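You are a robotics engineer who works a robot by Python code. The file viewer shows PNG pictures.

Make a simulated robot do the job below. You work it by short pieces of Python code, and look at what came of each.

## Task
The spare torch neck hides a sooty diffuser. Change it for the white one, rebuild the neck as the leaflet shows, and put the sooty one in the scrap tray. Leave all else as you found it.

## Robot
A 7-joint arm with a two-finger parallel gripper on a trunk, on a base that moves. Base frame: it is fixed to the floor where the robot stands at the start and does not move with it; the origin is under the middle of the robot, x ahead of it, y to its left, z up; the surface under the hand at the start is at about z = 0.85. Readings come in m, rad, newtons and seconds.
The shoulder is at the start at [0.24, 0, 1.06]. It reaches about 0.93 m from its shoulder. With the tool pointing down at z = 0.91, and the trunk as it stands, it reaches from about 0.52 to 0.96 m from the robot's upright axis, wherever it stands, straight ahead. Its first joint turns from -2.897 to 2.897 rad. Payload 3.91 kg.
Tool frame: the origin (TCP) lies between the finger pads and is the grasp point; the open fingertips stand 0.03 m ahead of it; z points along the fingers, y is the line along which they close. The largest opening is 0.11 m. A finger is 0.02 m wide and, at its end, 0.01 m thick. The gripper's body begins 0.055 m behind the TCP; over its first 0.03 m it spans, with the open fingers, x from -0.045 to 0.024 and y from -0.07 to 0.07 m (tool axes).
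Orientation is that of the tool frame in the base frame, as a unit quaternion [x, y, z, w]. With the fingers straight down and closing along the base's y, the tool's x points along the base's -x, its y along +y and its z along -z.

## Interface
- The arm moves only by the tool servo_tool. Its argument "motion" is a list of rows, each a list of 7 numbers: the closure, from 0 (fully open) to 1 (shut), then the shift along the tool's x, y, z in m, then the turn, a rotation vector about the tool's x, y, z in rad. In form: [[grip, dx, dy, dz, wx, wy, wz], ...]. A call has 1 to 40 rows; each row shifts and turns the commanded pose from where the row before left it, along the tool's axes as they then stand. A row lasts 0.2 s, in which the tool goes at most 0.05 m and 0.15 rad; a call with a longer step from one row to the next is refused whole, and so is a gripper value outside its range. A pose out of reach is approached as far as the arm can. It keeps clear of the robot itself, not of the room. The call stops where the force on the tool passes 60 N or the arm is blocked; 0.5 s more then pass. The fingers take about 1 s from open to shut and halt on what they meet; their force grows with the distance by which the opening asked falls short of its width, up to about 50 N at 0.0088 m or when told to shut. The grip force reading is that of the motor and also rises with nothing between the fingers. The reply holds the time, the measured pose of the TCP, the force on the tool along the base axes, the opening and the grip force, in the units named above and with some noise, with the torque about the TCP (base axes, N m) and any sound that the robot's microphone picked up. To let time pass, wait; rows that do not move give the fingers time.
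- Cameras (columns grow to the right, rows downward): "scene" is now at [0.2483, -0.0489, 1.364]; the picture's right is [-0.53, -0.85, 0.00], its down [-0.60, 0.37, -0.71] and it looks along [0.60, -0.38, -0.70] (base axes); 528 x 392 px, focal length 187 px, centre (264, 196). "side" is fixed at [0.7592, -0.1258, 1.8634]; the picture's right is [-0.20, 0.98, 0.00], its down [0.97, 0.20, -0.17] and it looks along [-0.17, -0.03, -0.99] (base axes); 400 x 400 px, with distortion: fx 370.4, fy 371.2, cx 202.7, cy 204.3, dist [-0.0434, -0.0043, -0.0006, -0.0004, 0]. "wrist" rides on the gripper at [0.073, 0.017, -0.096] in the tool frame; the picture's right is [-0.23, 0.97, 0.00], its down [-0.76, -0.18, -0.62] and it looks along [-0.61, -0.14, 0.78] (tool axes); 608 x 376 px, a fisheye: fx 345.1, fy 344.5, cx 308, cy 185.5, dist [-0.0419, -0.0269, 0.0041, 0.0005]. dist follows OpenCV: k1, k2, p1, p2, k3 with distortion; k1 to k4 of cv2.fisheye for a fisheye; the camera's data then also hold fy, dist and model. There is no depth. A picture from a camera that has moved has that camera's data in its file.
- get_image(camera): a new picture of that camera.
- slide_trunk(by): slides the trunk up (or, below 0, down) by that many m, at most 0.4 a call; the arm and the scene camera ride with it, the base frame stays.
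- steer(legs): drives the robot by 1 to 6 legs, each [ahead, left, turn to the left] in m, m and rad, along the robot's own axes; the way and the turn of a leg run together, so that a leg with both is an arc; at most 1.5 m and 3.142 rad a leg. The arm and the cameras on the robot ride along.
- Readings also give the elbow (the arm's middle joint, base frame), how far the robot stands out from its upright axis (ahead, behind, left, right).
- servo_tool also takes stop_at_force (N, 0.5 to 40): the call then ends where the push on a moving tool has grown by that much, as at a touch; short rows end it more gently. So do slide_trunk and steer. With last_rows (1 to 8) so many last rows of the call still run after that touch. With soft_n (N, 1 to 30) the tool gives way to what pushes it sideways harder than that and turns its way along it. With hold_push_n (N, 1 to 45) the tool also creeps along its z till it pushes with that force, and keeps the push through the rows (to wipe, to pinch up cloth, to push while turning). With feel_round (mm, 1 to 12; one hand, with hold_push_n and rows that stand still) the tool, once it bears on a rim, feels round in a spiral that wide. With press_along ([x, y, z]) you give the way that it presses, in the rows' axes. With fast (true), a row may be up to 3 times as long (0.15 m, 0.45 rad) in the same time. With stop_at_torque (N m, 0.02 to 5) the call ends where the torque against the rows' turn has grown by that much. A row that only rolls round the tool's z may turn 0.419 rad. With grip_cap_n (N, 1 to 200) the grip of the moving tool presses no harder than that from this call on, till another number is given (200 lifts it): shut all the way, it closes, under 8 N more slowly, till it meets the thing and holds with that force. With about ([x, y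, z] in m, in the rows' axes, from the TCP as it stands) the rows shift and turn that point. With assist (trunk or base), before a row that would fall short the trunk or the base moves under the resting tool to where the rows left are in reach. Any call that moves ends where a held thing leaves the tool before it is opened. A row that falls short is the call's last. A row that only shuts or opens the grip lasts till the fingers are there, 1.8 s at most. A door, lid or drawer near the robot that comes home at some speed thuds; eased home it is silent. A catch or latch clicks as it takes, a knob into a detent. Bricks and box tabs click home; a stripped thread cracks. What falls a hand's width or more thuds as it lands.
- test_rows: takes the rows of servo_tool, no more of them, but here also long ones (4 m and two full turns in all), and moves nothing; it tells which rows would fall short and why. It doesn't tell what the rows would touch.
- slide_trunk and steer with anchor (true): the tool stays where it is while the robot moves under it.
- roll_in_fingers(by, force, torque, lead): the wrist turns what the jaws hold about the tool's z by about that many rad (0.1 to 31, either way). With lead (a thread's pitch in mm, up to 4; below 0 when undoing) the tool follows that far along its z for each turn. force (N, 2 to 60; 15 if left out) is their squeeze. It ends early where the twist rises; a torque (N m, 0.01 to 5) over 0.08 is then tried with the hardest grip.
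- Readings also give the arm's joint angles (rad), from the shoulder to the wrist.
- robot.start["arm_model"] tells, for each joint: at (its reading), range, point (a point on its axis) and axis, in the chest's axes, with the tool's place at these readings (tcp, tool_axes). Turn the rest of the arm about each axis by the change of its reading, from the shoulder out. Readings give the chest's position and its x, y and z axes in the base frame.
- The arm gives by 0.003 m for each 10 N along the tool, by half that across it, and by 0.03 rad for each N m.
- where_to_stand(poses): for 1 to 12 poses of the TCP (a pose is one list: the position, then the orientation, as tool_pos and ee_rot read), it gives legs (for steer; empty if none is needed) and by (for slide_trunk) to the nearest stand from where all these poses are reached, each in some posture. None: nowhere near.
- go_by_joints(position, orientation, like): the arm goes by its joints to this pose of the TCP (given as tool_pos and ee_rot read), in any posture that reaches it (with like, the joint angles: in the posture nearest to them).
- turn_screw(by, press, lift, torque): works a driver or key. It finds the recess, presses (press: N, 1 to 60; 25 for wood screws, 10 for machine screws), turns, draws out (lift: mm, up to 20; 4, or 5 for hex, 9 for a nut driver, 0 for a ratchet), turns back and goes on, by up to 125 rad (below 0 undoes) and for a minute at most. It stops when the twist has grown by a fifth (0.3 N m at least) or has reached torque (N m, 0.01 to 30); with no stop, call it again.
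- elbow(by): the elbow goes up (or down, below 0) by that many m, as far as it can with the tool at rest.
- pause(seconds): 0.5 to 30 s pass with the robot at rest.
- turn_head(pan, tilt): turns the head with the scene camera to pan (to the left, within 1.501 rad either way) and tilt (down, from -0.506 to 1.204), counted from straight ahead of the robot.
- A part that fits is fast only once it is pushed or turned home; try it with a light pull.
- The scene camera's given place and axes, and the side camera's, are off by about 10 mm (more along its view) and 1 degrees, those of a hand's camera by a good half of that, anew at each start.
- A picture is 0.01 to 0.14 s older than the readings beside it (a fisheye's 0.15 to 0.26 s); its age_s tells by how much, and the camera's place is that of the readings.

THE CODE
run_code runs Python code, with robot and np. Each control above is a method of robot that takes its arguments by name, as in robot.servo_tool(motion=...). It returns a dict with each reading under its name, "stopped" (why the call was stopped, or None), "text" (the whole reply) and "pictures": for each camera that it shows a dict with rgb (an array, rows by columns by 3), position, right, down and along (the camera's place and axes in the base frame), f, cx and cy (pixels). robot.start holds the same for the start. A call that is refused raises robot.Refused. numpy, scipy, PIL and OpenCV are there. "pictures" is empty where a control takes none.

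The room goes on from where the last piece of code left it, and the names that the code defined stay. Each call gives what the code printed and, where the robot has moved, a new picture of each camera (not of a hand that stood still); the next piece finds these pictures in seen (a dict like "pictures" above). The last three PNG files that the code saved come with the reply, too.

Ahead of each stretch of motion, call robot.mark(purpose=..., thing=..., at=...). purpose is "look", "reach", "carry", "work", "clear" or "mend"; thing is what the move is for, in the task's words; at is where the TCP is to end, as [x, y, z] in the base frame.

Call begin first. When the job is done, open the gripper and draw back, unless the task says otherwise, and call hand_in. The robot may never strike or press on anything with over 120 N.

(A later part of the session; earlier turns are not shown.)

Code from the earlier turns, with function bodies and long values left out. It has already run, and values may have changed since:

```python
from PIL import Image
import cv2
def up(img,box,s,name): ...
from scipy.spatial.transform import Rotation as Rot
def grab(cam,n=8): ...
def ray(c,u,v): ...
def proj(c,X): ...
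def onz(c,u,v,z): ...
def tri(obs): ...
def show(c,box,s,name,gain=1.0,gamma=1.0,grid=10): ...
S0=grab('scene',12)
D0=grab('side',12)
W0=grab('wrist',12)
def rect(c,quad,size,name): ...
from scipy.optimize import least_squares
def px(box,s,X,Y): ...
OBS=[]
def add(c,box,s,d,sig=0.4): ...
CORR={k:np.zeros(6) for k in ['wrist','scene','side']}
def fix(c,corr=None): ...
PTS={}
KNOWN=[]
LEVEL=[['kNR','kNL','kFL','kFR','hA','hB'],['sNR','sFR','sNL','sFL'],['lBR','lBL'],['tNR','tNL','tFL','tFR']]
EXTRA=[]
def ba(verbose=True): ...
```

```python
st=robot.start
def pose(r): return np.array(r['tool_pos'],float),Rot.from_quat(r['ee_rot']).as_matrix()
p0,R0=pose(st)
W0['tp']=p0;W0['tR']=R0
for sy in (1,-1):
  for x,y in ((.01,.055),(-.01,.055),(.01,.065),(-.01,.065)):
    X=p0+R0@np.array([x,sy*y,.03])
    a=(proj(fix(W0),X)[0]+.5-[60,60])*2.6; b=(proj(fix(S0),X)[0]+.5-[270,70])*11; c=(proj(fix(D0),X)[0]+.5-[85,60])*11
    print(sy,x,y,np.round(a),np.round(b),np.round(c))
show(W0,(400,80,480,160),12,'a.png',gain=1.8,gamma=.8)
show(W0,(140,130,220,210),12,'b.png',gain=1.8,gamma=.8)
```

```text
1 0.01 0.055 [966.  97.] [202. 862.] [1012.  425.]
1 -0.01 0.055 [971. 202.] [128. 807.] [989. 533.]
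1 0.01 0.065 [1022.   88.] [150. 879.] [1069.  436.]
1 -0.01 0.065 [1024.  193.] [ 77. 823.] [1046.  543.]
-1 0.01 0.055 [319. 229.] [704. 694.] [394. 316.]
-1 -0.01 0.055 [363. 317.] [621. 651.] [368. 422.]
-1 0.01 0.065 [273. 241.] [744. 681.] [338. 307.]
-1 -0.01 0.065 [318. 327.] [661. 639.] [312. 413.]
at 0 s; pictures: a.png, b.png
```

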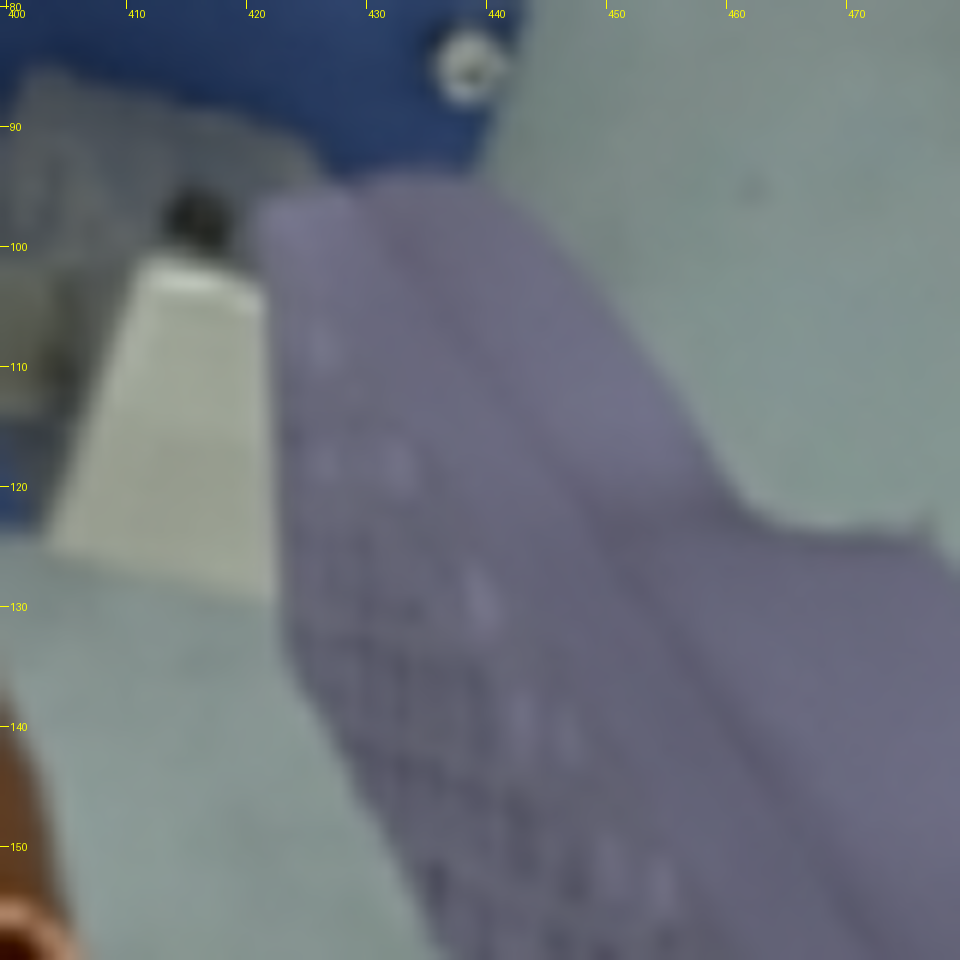

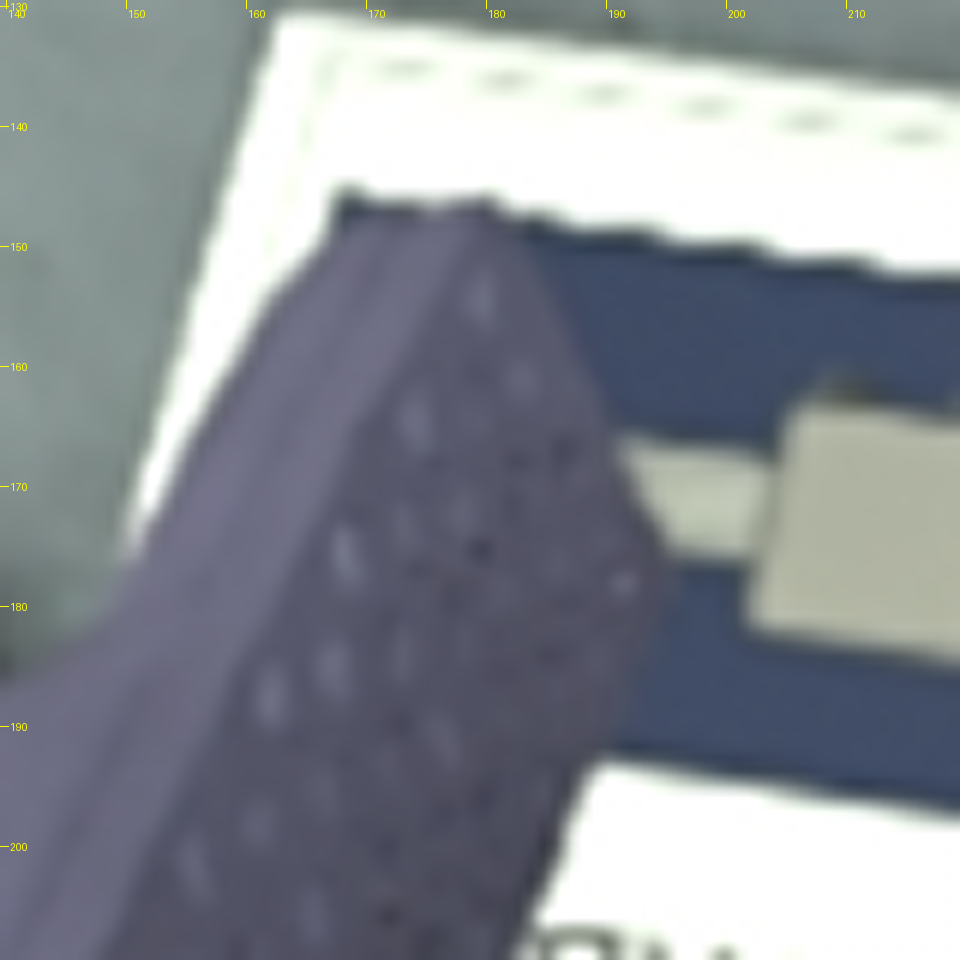

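```python
def T(p,R,v): return p+R@np.array(v,float)
KNOWN.clear()
for v,uv in (((.01,.055,.03),(421,96.3)),((-.01,.055,.03),(423,134)),((.01,-.055,.03),(180.5,146.3)),((-.01,-.055,.03),(195.5,177.5))):
    KNOWN.append((W0,T(p0,R0,v),np.array(uv),1.2))
for v,XY in (((-.01,.055,.03),(972,548)),((-.01,-.055,.03),(347,430))):
    KNOWN.append((D0,T(p0,R0,v),np.array(px((85,60),11,*XY)),.8))
for v,XY in (((-.01,.064,.03),(103,857)),((.01,.055,.03),(214,892)),((-.01,-.055,.03),(640,682)),((.01,-.055,.03),(718,726))):
    KNOWN.append((S0,T(p0,R0,v),np.array(px((270,70),11,*XY)),.8))
ba()
for c,X,uv,s in KNOWN: print(c['name'],np.round(proj(fix(c),X)[0]-uv,1))
# leaflet top corners, little block
print('leaf TL',tri([(fix(S0),211.7,112.7),(fix(D0),131,328)]))
print('block',tri([(fix(S0),333.7,163.8),(fix(W0),*px((60,60),2.6,170,337))]))
print('noz bottom',tri([(fix(S0),*px((205,165),9,416,280)),(fix(W0),*px((150,10),4.5,1047,525))]))
print(onz(fix(D0),321,238,.85),onz(fix(D0),224,393,.85),onz(fix(D0),69,72,.85))
print(st['text'])
```

```text
cost 11.078658255287557 152
wrist [ 0.0026  0.0022 -0.005  -0.0017  0.0039 -0.0014] [0.0009 0.0008 0.0009 0.0047 0.0051 0.0039]
scene [-0.0013 -0.0009 -0.0048 -0.0028 -0.002  -0.0112] [0.0022 0.0024 0.0033 0.0062 0.0052 0.0045]
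side [ 0.0009  0.0003  0.0097 -0.012   0.0045  0.0114] [0.0038 0.0043 0.0084 0.0066 0.0048 0.0052]
hA [ 0.484  -0.4287  0.868 ] [0.0019 0.0028 0.0057]
hB [ 0.5023 -0.3881  0.868 ] [0.002  0.0023 0.0057]
kFL [ 0.5561 -0.3358  0.868 ] [0.0024 0.0019 0.0057]
kFR [ 0.4813 -0.5078  0.868 ] [0.002  0.0037 0.0057]
kNL [ 0.5026 -0.3131  0.8679] [0.002  0.0017 0.0057]
kNR [ 0.4282 -0.484   0.868 ] [0.0018 0.0034 0.0057]
lBL [ 0.7653 -0.1758  0.8563] [0.0052 0.0027 0.0066]
lBR [ 0.5985 -0.5593  0.8563] [0.0032 0.0049 0.0066]
noz [ 0.6062 -0.2236  1.0511] [0.0021 0.0011 0.0027]
peg [ 0.5201 -0.3475  0.8747] [0.0021 0.002  0.0057]
sFL [ 0.6795 -0.1456  0.8691] [0.0039 0.0025 0.0056]
sFR [ 0.6269 -0.2653  0.8691] [0.0031 0.0018 0.0056]
sNL [ 0.6145 -0.117   0.8691] [0.0031 0.0025 0.0056]
sNR [ 0.5616 -0.2373  0.8691] [0.0025 0.0016 0.0056]
tFL [ 1.0068 -0.0843  0.8805] [0.0087 0.0041 0.0072]
tFR [ 0.958  -0.2103  0.8805] [0.0078 0.0035 0.0072]
tNL [ 0.9172 -0.0479  0.8805] [0.0074 0.0042 0.0072]
tNR [ 0.8659 -0.1758  0.8805] [0.0065 0.0034 0.0072]
wd [ 0.5179 -0.3809  0.8882] [0.002  0.0022 0.0055]
big []
wrist [-0.3 -0.9]
wrist [0.2 0.9]
wrist [-0.6 -1. ]
wrist [0.8 0.8]
side [ 0.1 -0.2]
side [0.1 0.3]
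scene [-0.4 -0.4]
scene [0.4 0.2]
scene [-0.4 -0.2]
scene [-0.1 -0.2]
leaf TL (array([ 0.90245923, -0.23709205,  1.1161031 ]), [0.0012257412617748037, 0.0012257412617747488])
block (array([ 0.68405369, -0.69028423,  0.87283815]), [7.781313250144988e-05, 7.781313250110542e-05])
noz bottom (array([ 0.60982489, -0.22420954,  0.96993575]), [0.0003863056558992271, 0.00038630565589921855])
[0.62776062 0.18044293 0.85      ] [ 1.06820493 -0.00699292  0.85      ] [ 0.2855942  -0.61416764  0.85      ]
t: 0.0
tool_pos: [0.4756, -0.2878, 1.2261]
ee_rot: [0.0, 1.0, 0.0, -0.001]
wrist_force: [0.3, 0.0, -0.5]
wrist_torque: [-0.01, 0.0, -0.02]
finger_gap: 0.1098
grip_force: 0.0
joint angles: [-0.171, 2.093, 0.953, 1.716, 0.895, 2.011, 1.272]
elbow: [0.5435, 0.0205, 1.2581]
trunk travel left (down, up): [-0.575, 0.107]
robot x, y, heading: [-0.0031, -0.0013, -0.004]
stands out: [0.616, 0.34, 0.34, 0.357]
chest position: [0.1397, 0.0004, 1.0602]
chest axes: [[1.0, 0.0, 0.0], [0.0, 1.0, 0.0], [0.0, 0.0, 1.0]]
head pan, tilt: [-0.559, 0.778]
at 0 s; pictures: none, as the robot has not moved
```

```python
from scipy.spatial.transform import Slerp
RD=np.array([[-1,0,0],[0,1,0],[0,0,-1.]])
def Ry(deg): return Rot.from_euler('z',deg,degrees=True).as_matrix()@RD
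def G(gap): return float(np.clip(1-gap/.11,0,1))
CUR={'p':p0.copy(),'R':R0.copy(),'g':0.0}; LAST=[st]
def torows(ps,Rs,gs,p=None,R=None):
    p=CUR['p'] if p is None else p; R=CUR['R'] if R is None else R; rows=[]
    for q,Q,g in zip(ps,Rs,gs):
        rows.append([float(g)]+[float(a) for a in R.T@(q-p)]+[float(a) for a in Rot.from_matrix(R.T@Q).as_rotvec()]); p,R=q,Q
    return rows
def plan(wps,v=.04,w=.12,blend=.03,ramp=3,g=None,gspan=(0,1)):
    """wps: list of (p,R); rounded corners, eased start and end"""
    P=[CUR['p']]+[np.array(a,float) for a,_ in wps]; Q=[CUR['R']]+[b for _,b in wps]
    seg=[max(np.linalg.norm(P[i+1]-P[i])/v,np.linalg.norm(Rot.from_matrix(Q[i].T@Q[i+1]).as_rotvec())/w,1e-6) for i in range(len(P)-1)]
    t=np.r_[0,np.cumsum(seg)]; L=t[-1]; sl=Slerp(t,Rot.from_matrix(Q)); P=np.array(P)
    lin=lambda s:np.array([np.interp(s,t,P[:,k]) for k in range(3)])
    def pos(s):
        for i in range(1,len(t)-1):
            b=min(blend/v,seg[i-1]/2,seg[i]/2)
            if b>0 and abs(s-t[i])<b:
                u=(s-t[i]+b)/(2*b); return (1-u)**2*lin(t[i]-b)+2*u*(1-u)*P[i]+u*u*lin(t[i]+b)
        return lin(s)
    n=1
    while True:
        sp=np.array([min(1,(i+1)/ramp,(n-i)/ramp) for i in range(n)])
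        if sp.sum()>=L: break
        n+=1
    ss=np.clip(np.cumsum(sp)/sp.sum()*L,0,L)
    g1=CUR['g'] if g is None else g
    gs=[CUR['g']+(g1-CUR['g'])*np.clip(((i+1)/n-gspan[0])/(gspan[1]-gspan[0]),0,1) for i in range(n)]
    return [pos(s) for s in ss],[sl(s).as_matrix() for s in ss],gs
def rep(r):
    p,R=pose(r); LAST[0]=r
    print('t',r['t'],'stopped',r['stopped'],'| p',np.round(p,4),'yaw %.2f'%np.degrees(np.arctan2(-R[0,1],R[1,1])),'z',np.round(R[:,2],4),'| F',r['wrist_force'],'T',r['wrist_torque'],'| gap',r['finger_gap'],'gf',r['grip_force'])
    extra=[l for l in r['text'].split('\n') if not l.startswith(('t:','tool_pos','ee_rot','wrist_force','wrist_torque','finger_gap','grip_force','elbow','trunk travel','robot x','stands out','chest','head pan'))]
    print('   ',' / '.join(extra))
def sync(r): CUR['p'],CUR['R']=pose(r)
def run(ps,Rs,gs,hold=0,**kw):
    rows=torows(ps,Rs,gs)+[[float(gs[-1]),0,0,0,0,0,0]]*hold
    r=robot.servo_tool(motion=rows,**kw); CUR['g']=float(gs[-1])
    if r['stopped']: sync(r)
    else: CUR['p'],CUR['R']=ps[-1],Rs[-1]
    rep(r); return r
def go(wps,v=.04,w=.12,blend=.03,ramp=3,g=None,gspan=(0,1),hold=0,**kw):
    return run(*plan(wps,v,w,blend,ramp,g,gspan),hold=hold,**kw)
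def test(wps):
    r=robot.test_rows(motion=torows([np.array(a,float) for a,_ in wps],[b for _,b in wps],[0]*len(wps))); print(r['text'])
N=np.array([.607,-.2238])
test([([*N,1.10],Ry(-23.5)),([*N,1.015],Ry(-23.5)),([*N,1.11],Ry(-23.5)),([.462,-.478,1.0],Ry(-23.5)),([.462,-.478,.91],Ry(-23.5)),([.462,-.478,1.0],Ry(-23.5)),([*N,1.11],Ry(66.5)),([*N,1.04],Ry(66.5)),([*N,1.11],Ry(66.5)),([.484,-.429,1.0],Ry(66.5)),([.484,-.429,.90],Ry(66.5))])
test([([*N,1.10],Ry(-23.5)),([.8,-.1,1.1],Ry(-23.5)),([.925,-.11,.90],Ry(-23.5))])
```

```text
every row is in reach
every row is in reach
at 0 s; pictures: scene, wrist, side
```

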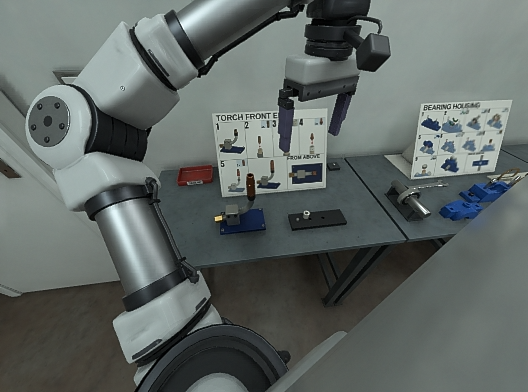

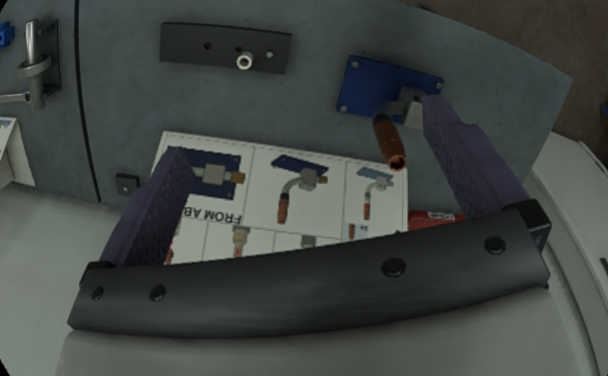

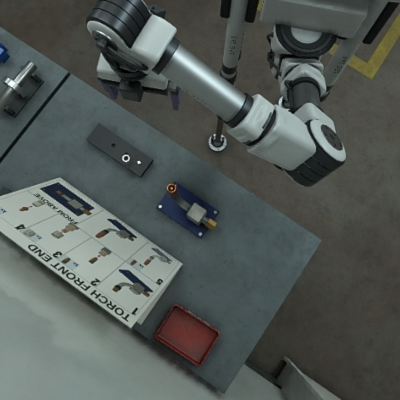

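```python
robot.mark(purpose='reach',thing='nozzle of the torch neck',at=[.607,-.224,1.015])
r=go([([.600,-.227,1.14],Ry(-21)),([*N,1.095],Ry(-23.5))],g=G(.05),blend=.03)
def snap(n=8,cams=('wrist','scene','side')):
    out={}
    for k in cams:
        ims=[];ps=[];Rs=[];cp=[];cR=[]
        for i in range(n):
            r=robot.get_image(camera=k); p=r['pictures'][k]; ims.append(p['rgb'].astype(np.float32))
            cp.append(p['position']); cR.append(np.stack([p['right'],p['down'],p['along']],1))
            if 'tool_pos' in r: a,b=pose(r); ps.append(a); Rs.append(b)
        q=dict(p); q['avg']=np.mean(ims[1:],0); q['rgb']=np.clip(q['avg']+.5,0,255).astype(np.uint8); q['name']=k
        q['position']=np.mean(cp,0); q['right'],q['down'],q['along']=np.mean(cR,0).T
        if ps: q['tp']=np.mean(ps,0); q['tR']=Rot.from_matrix(Rs).mean().as_matrix(); q['tps']=np.std(ps,0)
        else: q['tp'],q['tR']=pose(LAST[0])
        out[k]=q
    return [out[k] for k in cams]
W1,S1,D1=snap()
print(W1['tp'],W1.get('tps'),W1['position'],W1['tR'].T@(W1['position']-W1['tp']))
print(robot.get_image(camera='wrist')['text'])
show(W1,(180,0,440,260),4.5,'a.png',gain=1.6,gamma=.8)
```

```text
t 2.1 stopped None | p [ 0.6068 -0.222   1.0947] yaw -23.43 z [ 0.  0. -1.] | F [-0.5, 0.2, -0.3] T [0.0, 0.02, 0.05] | gap 0.0501 gf 0.1
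    joint angles: [-0.447, 1.892, 1.166, 1.84, 1.138, 1.852, 2.03] / joints allow a turn about the tool's z of: [1.047, -5.061]
[ 0.6068 -0.222   1.0947] None [ 0.5471 -0.1792  1.1892] [ 0.07179577  0.01553377 -0.0945    ]
taken
at 2 s; pictures: scene, wrist, side, a.png
```

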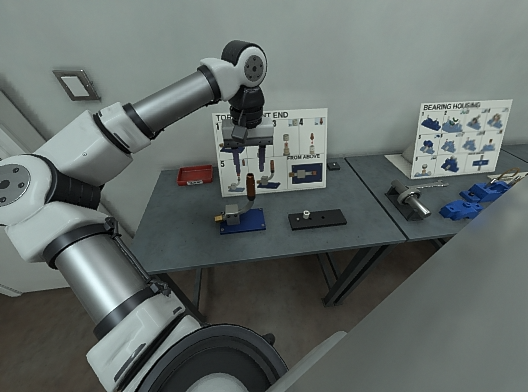

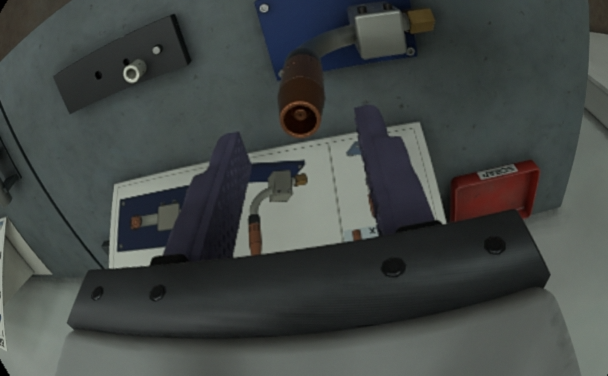

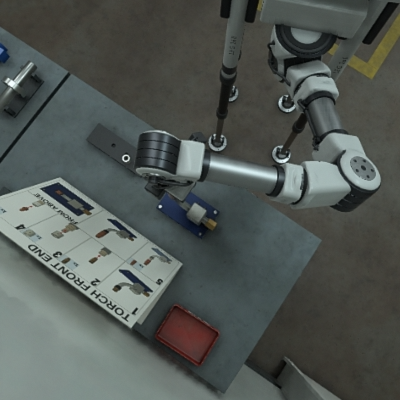

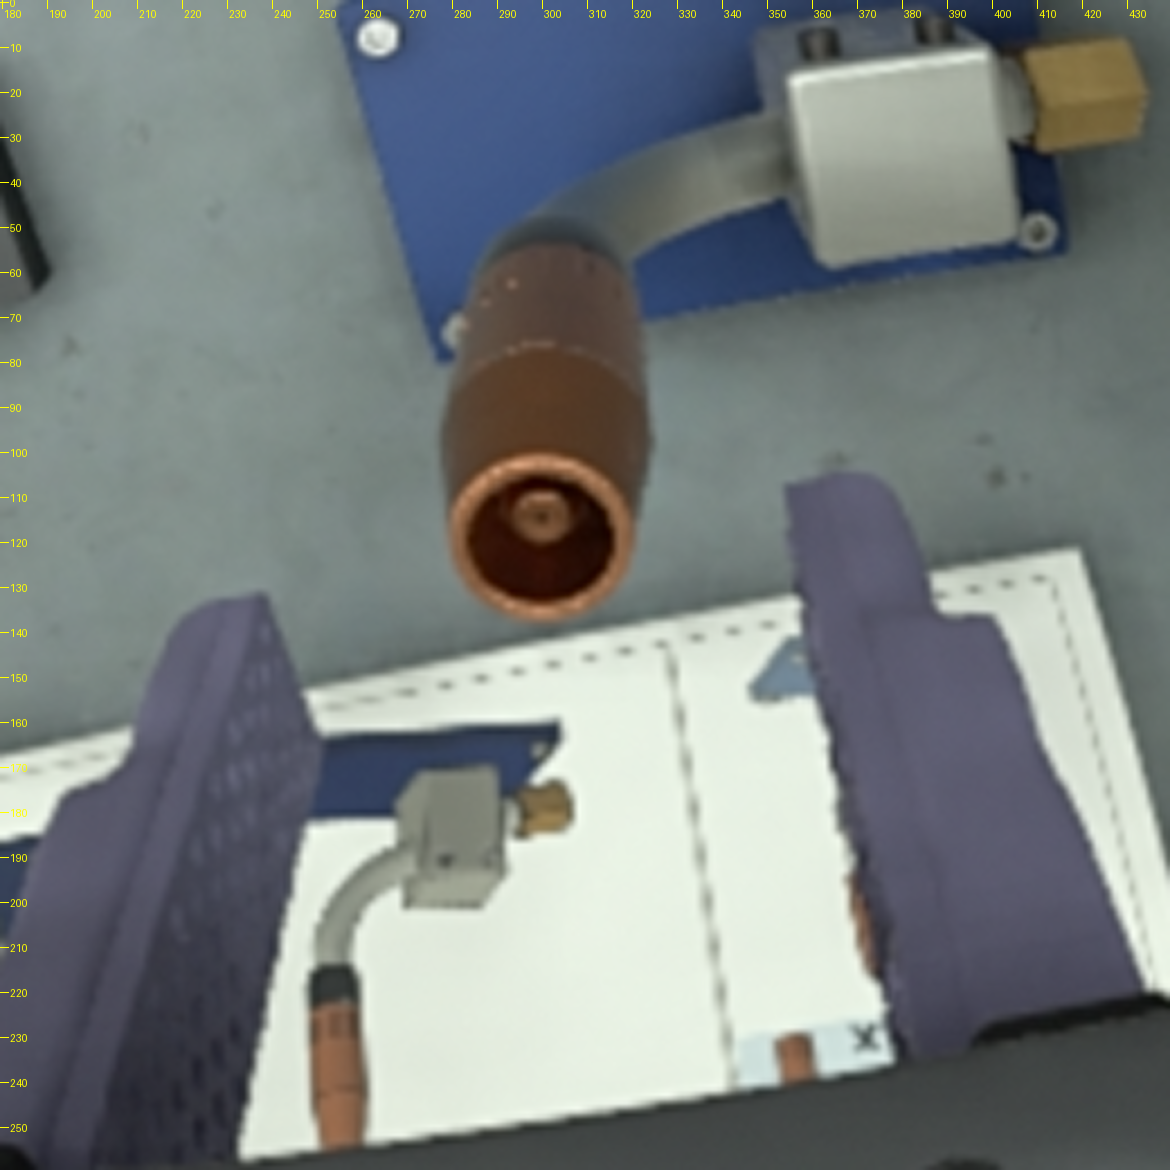

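```python
for i in range(4):
    r=robot.get_image(camera='wrist'); p=r['pictures']['wrist']; print(r.keys() if i==0 else '',p['position'],p['right'],p['along'],p['age_s'])
print(CUR)
show(W1,(45,5,205,125),8,'a.png',gain=1.8,gamma=.8)
show(W1,(260,40,340,145),11,'b.png',gain=1.8,gamma=.8)
show(W1,(400,110,560,240),8,'c.png',gain=1.6,gamma=.8)
```

```text
dict_keys(['stopped', 'text', 'taken', 'pictures']) [ 0.5471 -0.1792  1.1892] [ 0.5945  0.8041 -0.002 ] [ 0.499  -0.3708 -0.7832] 0.224
 [ 0.5471 -0.1792  1.1892] [ 0.5945  0.8041 -0.002 ] [ 0.499  -0.3708 -0.7832] 0.224
 [ 0.5471 -0.1792  1.1892] [ 0.5945  0.8041 -0.002 ] [ 0.499  -0.3708 -0.7832] 0.224
 [ 0.5471 -0.1792  1.1892] [ 0.5945  0.8041 -0.002 ] [ 0.499  -0.3708 -0.7832] 0.224
{'p': array([ 0.607 , -0.2238,  1.095 ]), 'R': array([[-0.91706007,  0.39874907,  0.        ],
       [ 0.39874907,  0.91706007,  0.        ],
       [ 0.        ,  0.        , -1.        ]]), 'g': 0.5454545454545454}
at 2 s; pictures: a.png, b.png, c.png
```

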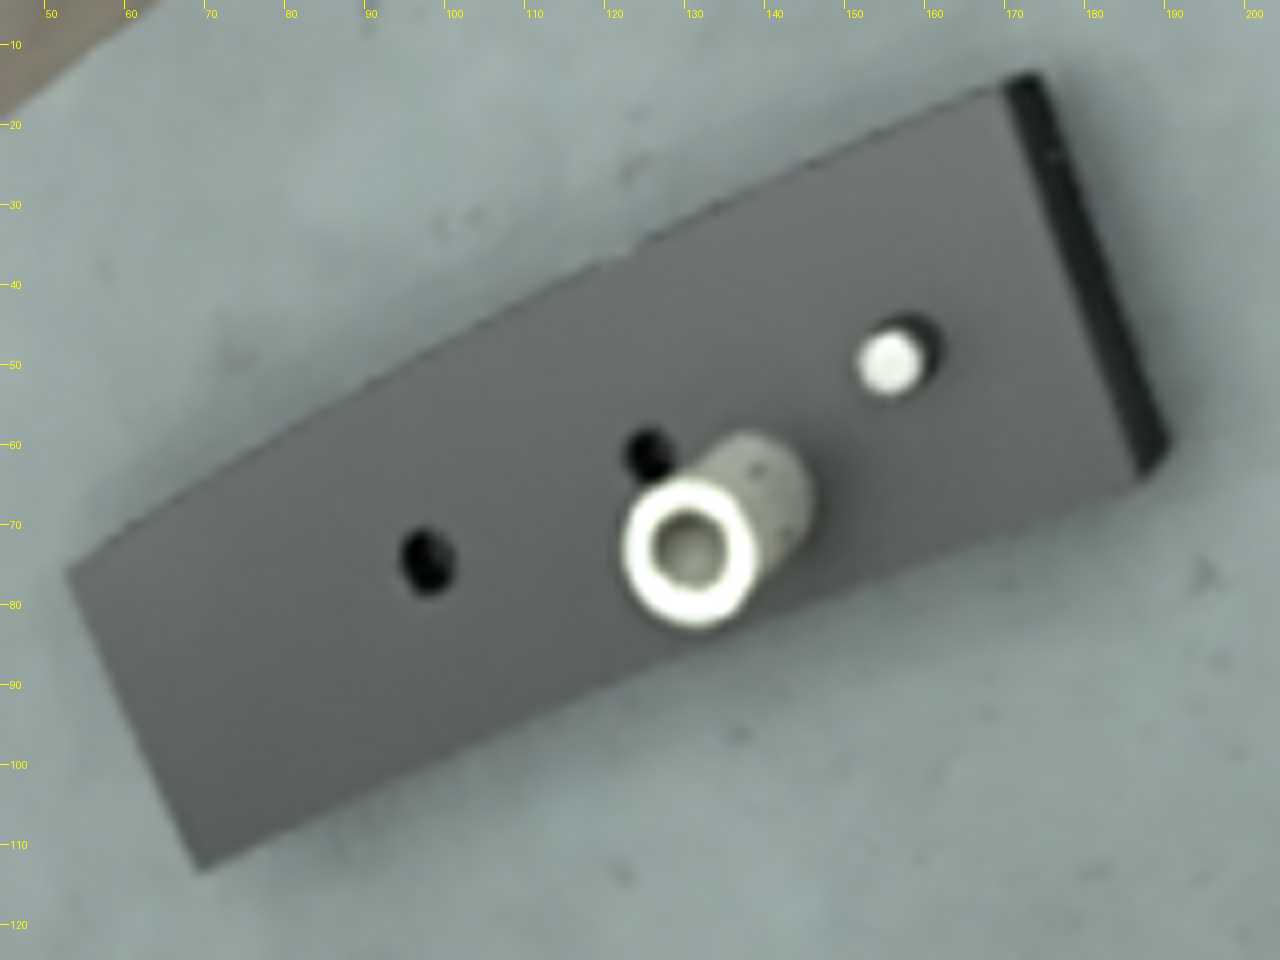

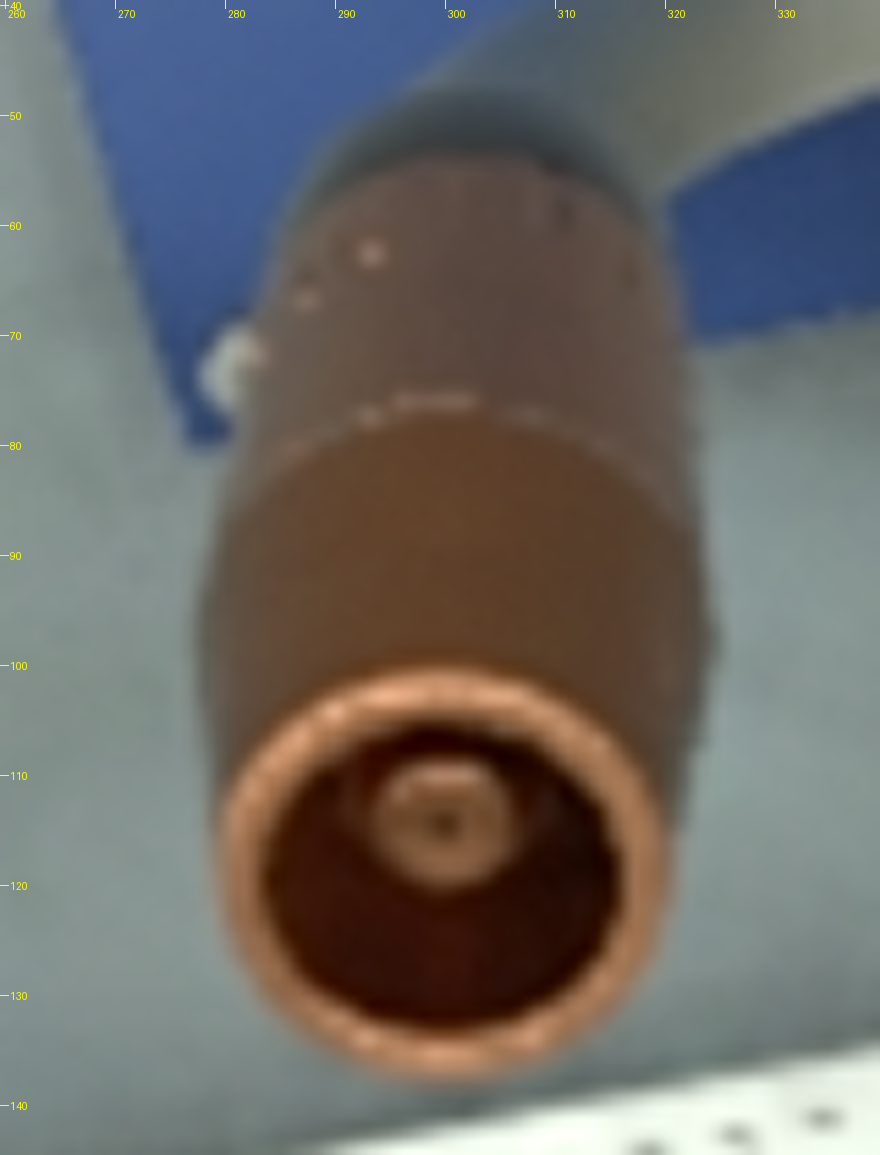

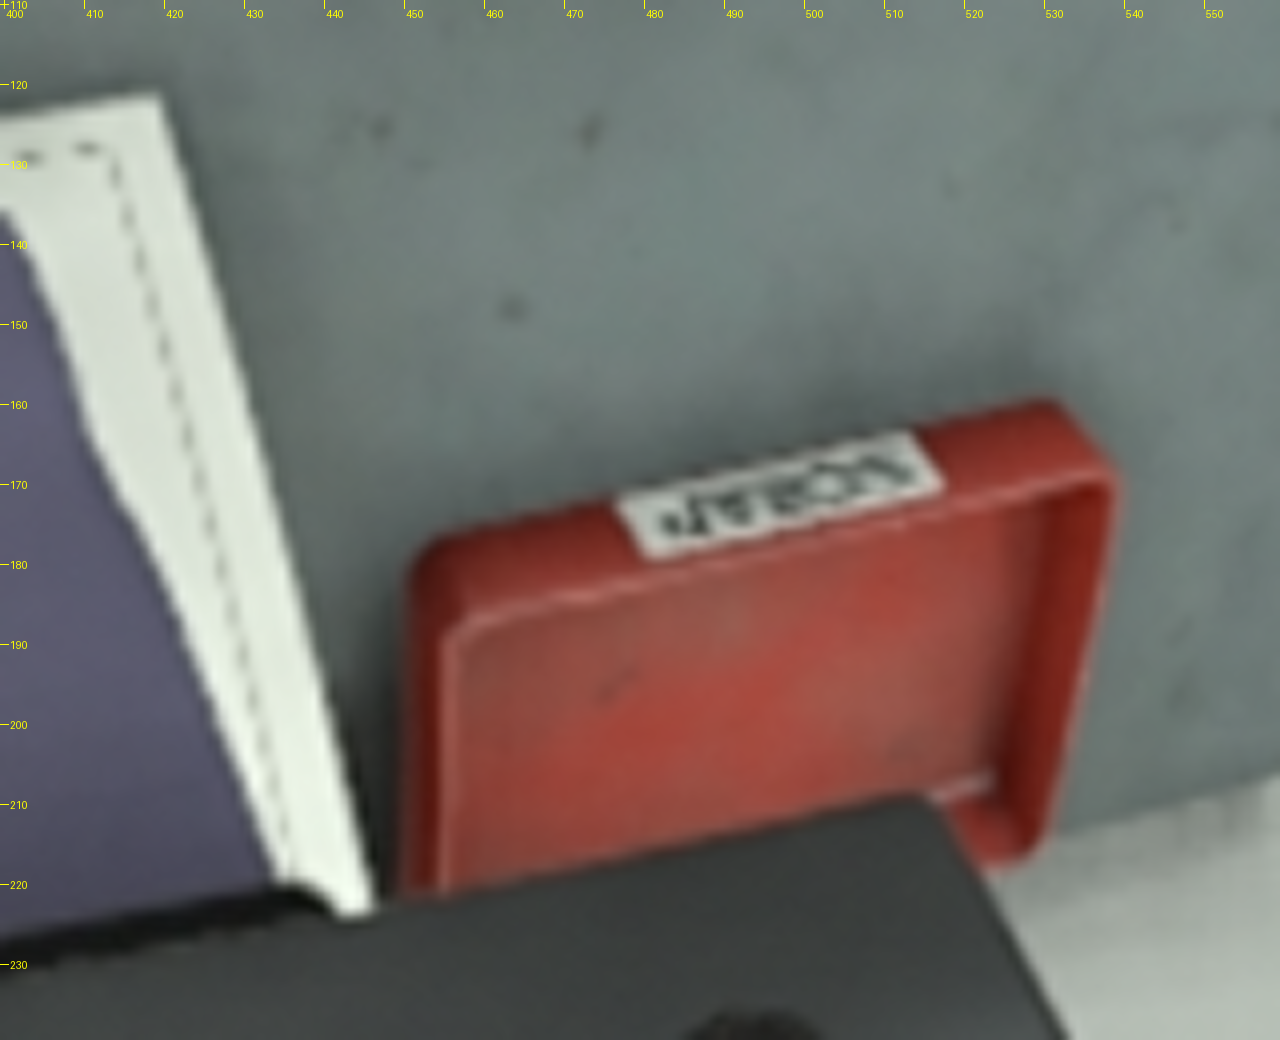

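```python
print(LAST[0]['pictures'].keys())
def cR(c):
    R=np.stack([c['right'],c['down'],c['along']],1); u,_,vt=np.linalg.svd(R); return u@vt
PAIRS=[(p0,R0,W0),(*pose(LAST[0]),W1)]
Rm0=np.array(st['arm_model']['tool_axes']).T
RCT=Rot.from_matrix([R0.T@cR(W0),pose(LAST[0])[1].T@cR(W1),Rm0.T@cR(W0)]).mean().as_matrix()
OFF=np.array([.073,.017,-.0955])
def tool_of(c):
    R=cR(c)@RCT.T; return np.array(c['position'])-R@OFF,R
for c in (W0,W1): print(tool_of(c))
add(W1,(45,5),8,dict(kNR=(65,572),kNL=(1002,82),kFL=(1141,480),kFR=(199,874),hA=(428,562),hB=(650,456),peg=(889,362),wd=(689,552)))
add(W1,(180,0),4.5,dict(sNR=(378,37),sFL=(1037,231)))
add(W1,(260,40),11,dict(noz=(445,874)),.25)
add(W1,(400,110),8,dict(lBL=(161,92)),.5)
add(W1,(400,110),8,dict(tNR=(447,622),tNL=(1120,468)),1.)
KNOWN.clear()
pa,Ra=tool_of(W0); pb,Rb=tool_of(W1)
for v,uv in (((.0095,.055,.03),(421,96.3)),((-.0095,.055,.03),(423,134)),((.0095,-.055,.03),(180.5,146.3)),((-.0095,-.055,.03),(195.5,177.5))):
    KNOWN.append((W0,T(pa,Ra,v),np.array(uv),1.))
for v,XY in (((.0095,.025,.03),(785,484)),((.0095,-.025,.03),(265,591)),((-.0095,-.025,.03),(324,737))):
    KNOWN.append((W1,T(pb,Rb,v),np.array(px((180,0),4.5,*XY)),1.))
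for v,XY in (((-.01,.055,.03),(972,548)),((-.01,-.055,.03),(347,430))):
    KNOWN.append((D0,T(pa,Ra,v),np.array(px((85,60),11,*XY)),.8))
for v,XY in (((-.01,.064,.03),(103,857)),((.01,.055,.03),(214,892)),((-.01,-.055,.03),(640,682)),((.01,-.055,.03),(718,726))):
    KNOWN.append((S0,T(pa,Ra,v),np.array(px((270,70),11,*XY)),.8))
ba()
for c,X,uv,s in KNOWN: print(c['name'],np.round(proj(fix(c),X)[0]-uv,1))
def circ(C,r,n=60,ax=None):
    a=np.linspace(0,2*np.pi,n); v=np.stack([np.cos(a),np.sin(a),0*a],1)*r
    return np.array(C)+(v if ax is None else v@ax.T)
def overlay(c,box,s,name,curves,gain=1.8,gamma=.8):
    from PIL import ImageDraw
    im=show(c,box,s,name,gain,gamma); d=ImageDraw.Draw(im)
    for X in curves:
        uv=(proj(fix(c),X)+.5-box[:2])*s
        if len(uv)==1: d.ellipse([uv[0,0]-3,uv[0,1]-3,uv[0,0]+3,uv[0,1]+3],outline=(0,255,0))
        else:
            for q in uv: d.ellipse([q[0]-1,q[1]-1,q[0]+1,q[1]+1],fill=(0,255,0))
    im.save(name)
n=PTS['noz']
overlay(W1,(260,40,340,145),11,'a.png',[circ(n,.0095),circ(n-[0,0,.024],.012),circ(n-[0,0,.078],.012)])
overlay(S0,(235,165,265,205),24,'b.png',[circ(n,.0095),circ(n-[0,0,.024],.012),circ(n-[0,0,.078],.012)])
```

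```text
dict_keys([])
(array([ 0.47487325, -0.28687427,  1.22519281]), array([[-0.99999946,  0.00103401, -0.00009558],
       [ 0.00103401,  0.99999947,  0.0000126 ],
       [ 0.0000956 ,  0.0000125 , -1.        ]]))
(array([ 0.60717802, -0.2237079 ,  1.0935552 ]), array([[-0.91809395,  0.39635703, -0.0021442 ],
       [ 0.39635722,  0.91809631,  0.00035405],
       [ 0.00210892, -0.00052482, -0.99999764]]))
cost 16.000076697682452 186
wrist [ 0.004   0.0017 -0.0045  0.0021 -0.0001 -0.0024] [0.0004 0.0004 0.0006 0.0025 0.0018 0.0028]
scene [-0.0029 -0.0018 -0.0047 -0.0094  0.0014 -0.0124] [0.0018 0.0021 0.0018 0.0041 0.003  0.0035]
side [ 0.0038  0.0011  0.0094 -0.0116  0.0018  0.0125] [0.0031 0.0036 0.0033 0.0038 0.0035 0.0033]
hA [ 0.4827 -0.4302  0.8631] [0.001  0.0009 0.0013]
hB [ 0.5009 -0.3892  0.8631] [0.0009 0.0008 0.0013]
kFL [ 0.5553 -0.3369  0.8632] [0.0008 0.0007 0.0013]
kFR [ 0.48   -0.5101  0.8631] [0.0012 0.0011 0.0013]
kNL [ 0.5016 -0.3135  0.863 ] [0.0008 0.0007 0.0013]
kNR [ 0.4263 -0.4861  0.8631] [0.0013 0.0011 0.0013]
lBL [ 0.7657 -0.1762  0.8503] [0.0018 0.0007 0.003 ]
lBR [ 0.5981 -0.5627  0.8503] [0.0017 0.0022 0.003 ]
noz [ 0.6061 -0.2231  1.048 ] [0.0005 0.0004 0.0011]
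peg [ 0.5189 -0.3482  0.8704] [0.0008 0.0009 0.0016]
sFL [ 0.6791 -0.146   0.8643] [0.0008 0.0006 0.0019]
sFR [ 0.6265 -0.2657  0.8643] [0.0009 0.0008 0.0019]
sNL [ 0.6141 -0.1166  0.8643] [0.001  0.0009 0.0019]
sNR [ 0.5609 -0.2376  0.8643] [0.0006 0.0007 0.0018]
tFL [ 1.0098 -0.0841  0.8711] [0.0032 0.0022 0.0031]
tFR [ 0.9606 -0.2113  0.8711] [0.0028 0.0023 0.0031]
tNL [ 0.9191 -0.0481  0.8711] [0.0028 0.0017 0.0031]
tNR [ 0.8674 -0.1762  0.8711] [0.0025 0.0013 0.0031]
wd [ 0.517  -0.382   0.8833] [0.0009 0.0009 0.0016]
big []
wrist [-0.1 -0.3]
wrist [ 0.4 -0.3]
wrist [-0.2 -0.7]
wrist [ 0.3 -0.3]
wrist [-1.7  0.3]
wrist [0.4 0.2]
wrist [0.6 2.1]
side [ 0.1 -0.4]
side [0.2 0.1]
scene [-0.4 -0.5]
scene [0.5 0.2]
scene [-0.3 -0.4]
scene [ 0.1 -0.2]
at 2 s; pictures: a.png, b.png
```

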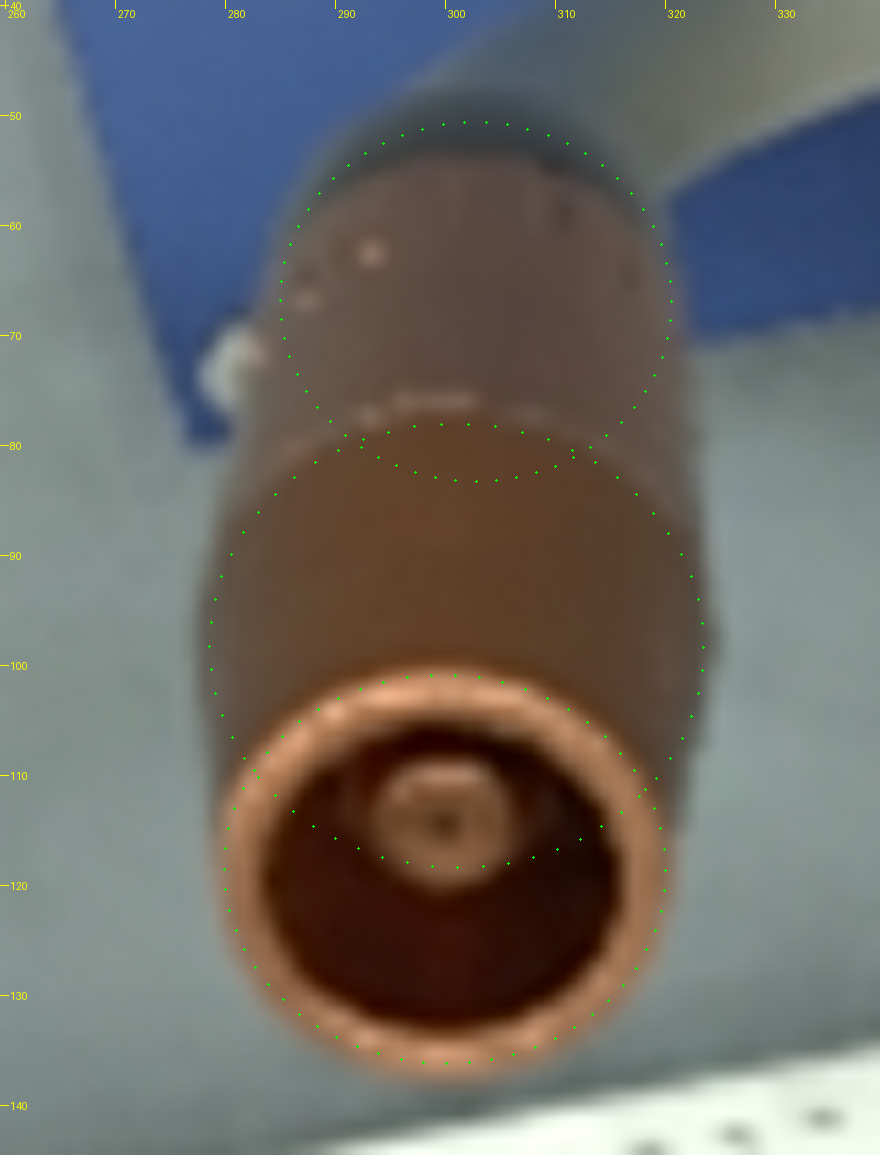

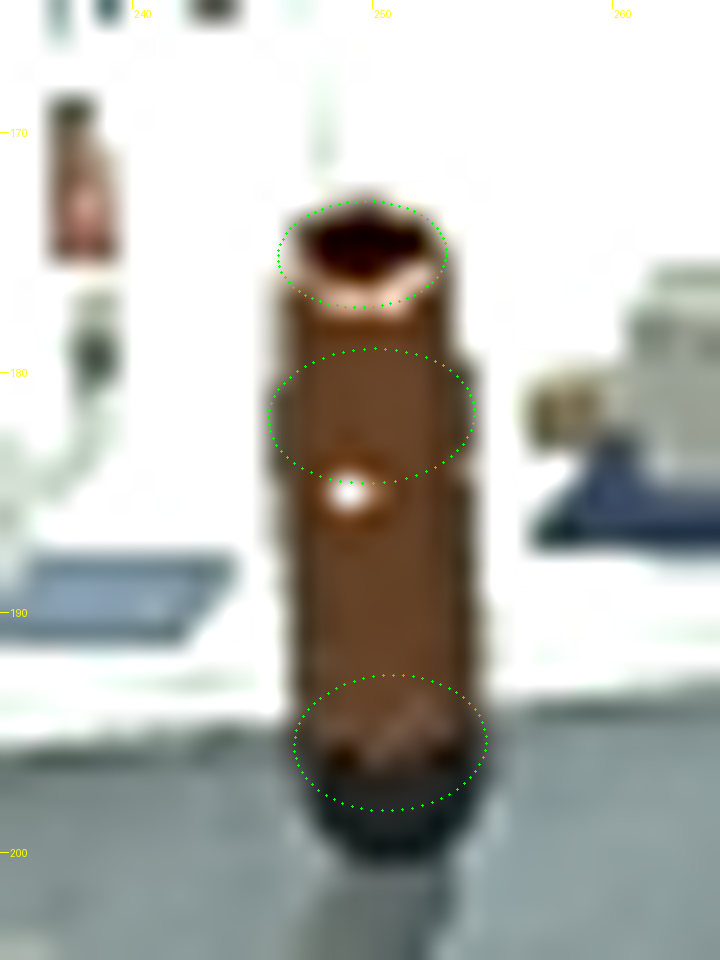

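```python
N=np.array([.6060,-.2232])
r=go([([*N,1.08],Ry(-23.5)),([*N,1.021],Ry(-23.5))],v=.025,g=G(.036),hold=1)
W2,S2=snap(cams=('wrist','scene')); PAIRS.append((*pose(r),W2))
print(tool_of(W2))
overlay(W2,(220,70,400,260),6,'a.png',[circ(n,.0098),circ(n-[0,0,.024],.0125),circ(n-[0,0,.072],.0125)])
```

```text
t 3.7 stopped None | p [ 0.6058 -0.2229  1.0211] yaw -23.43 z [ 0.0004  0.002  -1.    ] | F [0.2, -0.1, 0.1] T [-0.01, -0.02, -0.02] | gap 0.036 gf 0.2
    joint angles: [-0.468, 1.796, 1.272, 1.957, 1.244, 1.756, 1.997] / joints allow a turn about the tool's z of: [1.047, -5.061]
(array([ 0.60592784, -0.22292942,  1.01923707]), array([[-0.91774046,  0.39717963,  0.00088837],
       [ 0.39717904,  0.91772817,  0.00487984],
       [ 0.00112289,  0.00483127, -0.9999877 ]]))
at 4 s; pictures: scene, wrist, side, a.png
```

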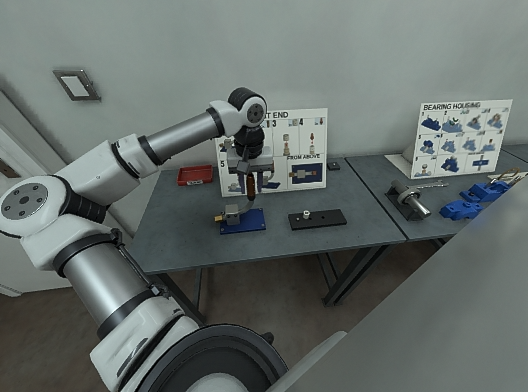

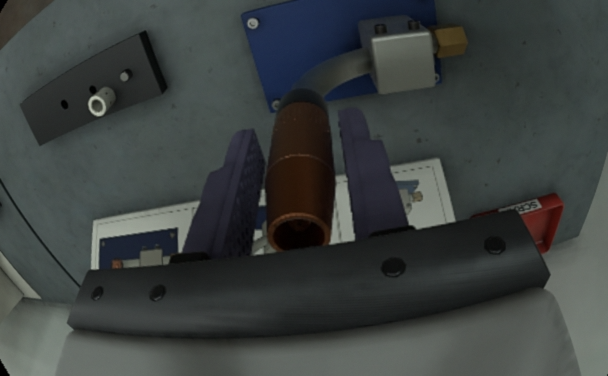

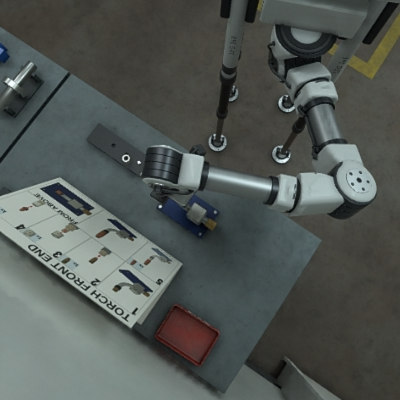

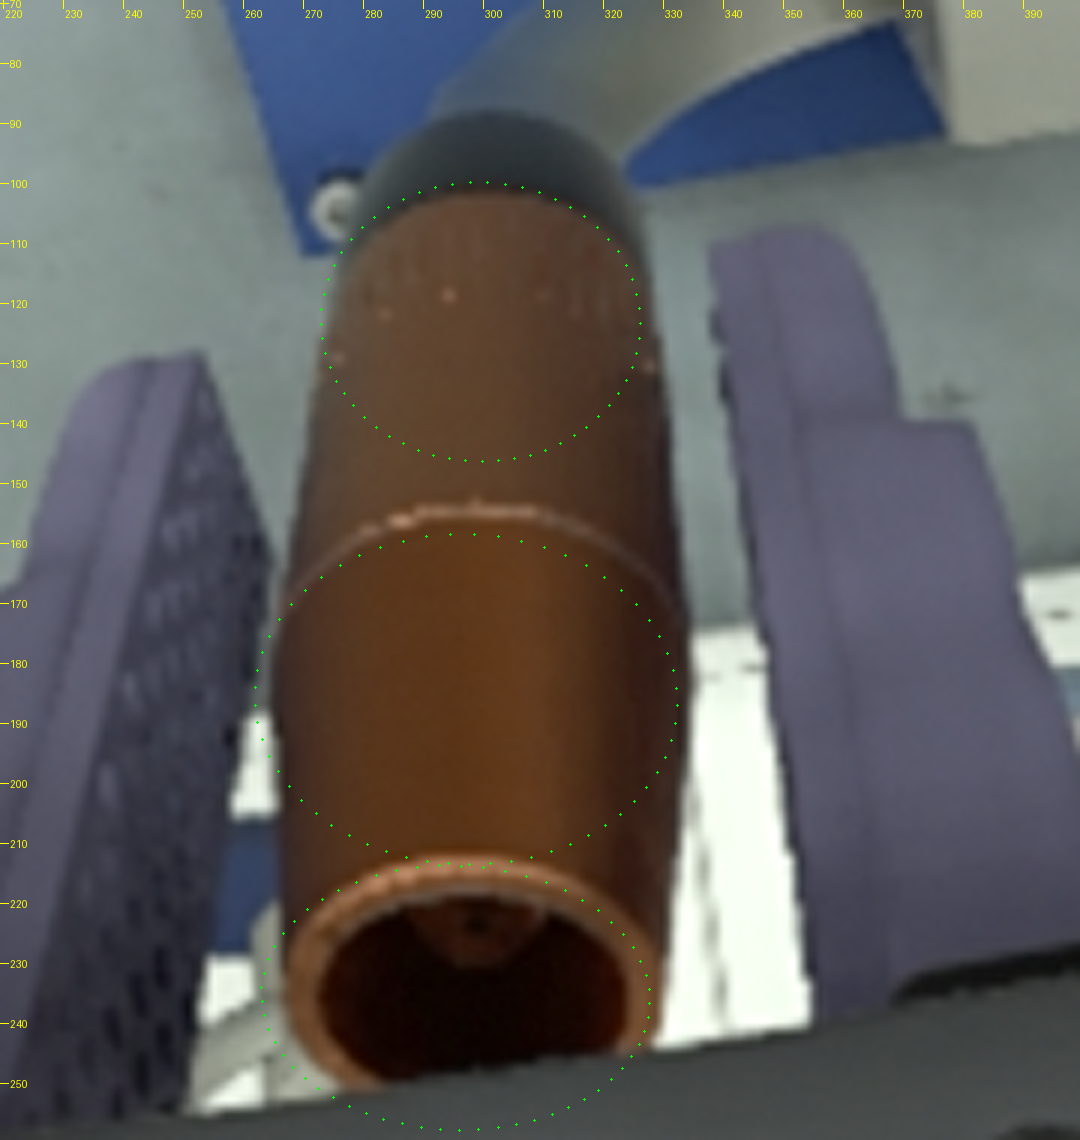

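```python
r=robot.servo_tool(motion=[[1,0,0,0,0,0,0]]*3,grip_cap_n=35); CUR['g']=1.; rep(r); print(r['text'])
W3,=snap(cams=('wrist',)); PAIRS.append((*pose(r),W3))
print(tool_of(W3))
print('F tool',CUR['R'].T@np.array(r['wrist_force']),CUR['R'].T@np.array(r['wrist_torque']))
overlay(W3,(220,70,400,260),6,'a.png',[circ(n,.0098),circ(n-[0,0,.024],.0125),circ(n-[0,0,.072],.0125)])
```

```text
t 5.3 stopped None | p [ 0.607  -0.2223  1.0212] yaw -23.18 z [-0.0012  0.0043 -1.    ] | F [1.4, 3.8, -0.8] T [0.01, -0.01, 0.02] | gap 0.0256 gf 30.1
    mean force: [0.97, 1.86, 0.28] / joint angles: [-0.469, 1.794, 1.272, 1.957, 1.246, 1.758, 1.997] / joints allow a turn about the tool's z of: [1.047, -5.061]
t: 5.3
tool_pos: [0.607, -0.2223, 1.0212]
ee_rot: [0.201, 0.98, 0.002, -0.001]
wrist_force: [1.4, 3.8, -0.8]
mean force: [0.97, 1.86, 0.28]
wrist_torque: [0.01, -0.01, 0.02]
finger_gap: 0.0256
grip_force: 30.1
joint angles: [-0.469, 1.794, 1.272, 1.957, 1.246, 1.758, 1.997]
elbow: [0.5651, 0.129, 1.1494]
joints allow a turn about the tool's z of: [1.047, -5.061]
trunk travel left (down, up): [-0.575, 0.107]
robot x, y, heading: [-0.0031, -0.0013, -0.004]
stands out: [0.661, 0.34, 0.34, 0.34]
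chest position: [0.1406, -0.0001, 1.0595]
chest axes: [[1.0, 0.0, -0.0001], [0.0, 1.0, -0.0002], [0.0001, 0.0002, 1.0]]
head pan, tilt: [-0.559, 0.778]
(array([ 0.60550474, -0.22149088,  1.02122508]), array([[-0.91743779,  0.39787776, -0.0010921 ],
       [ 0.39786887,  0.9174302 ,  0.00471058],
       [ 0.00287616,  0.00388716, -0.99998831]]))
F tool [0.23136236 4.04307698 0.8       ] [-0.01315809 -0.00518311 -0.02      ]
at 5 s; pictures: scene, wrist, side, a.png
```

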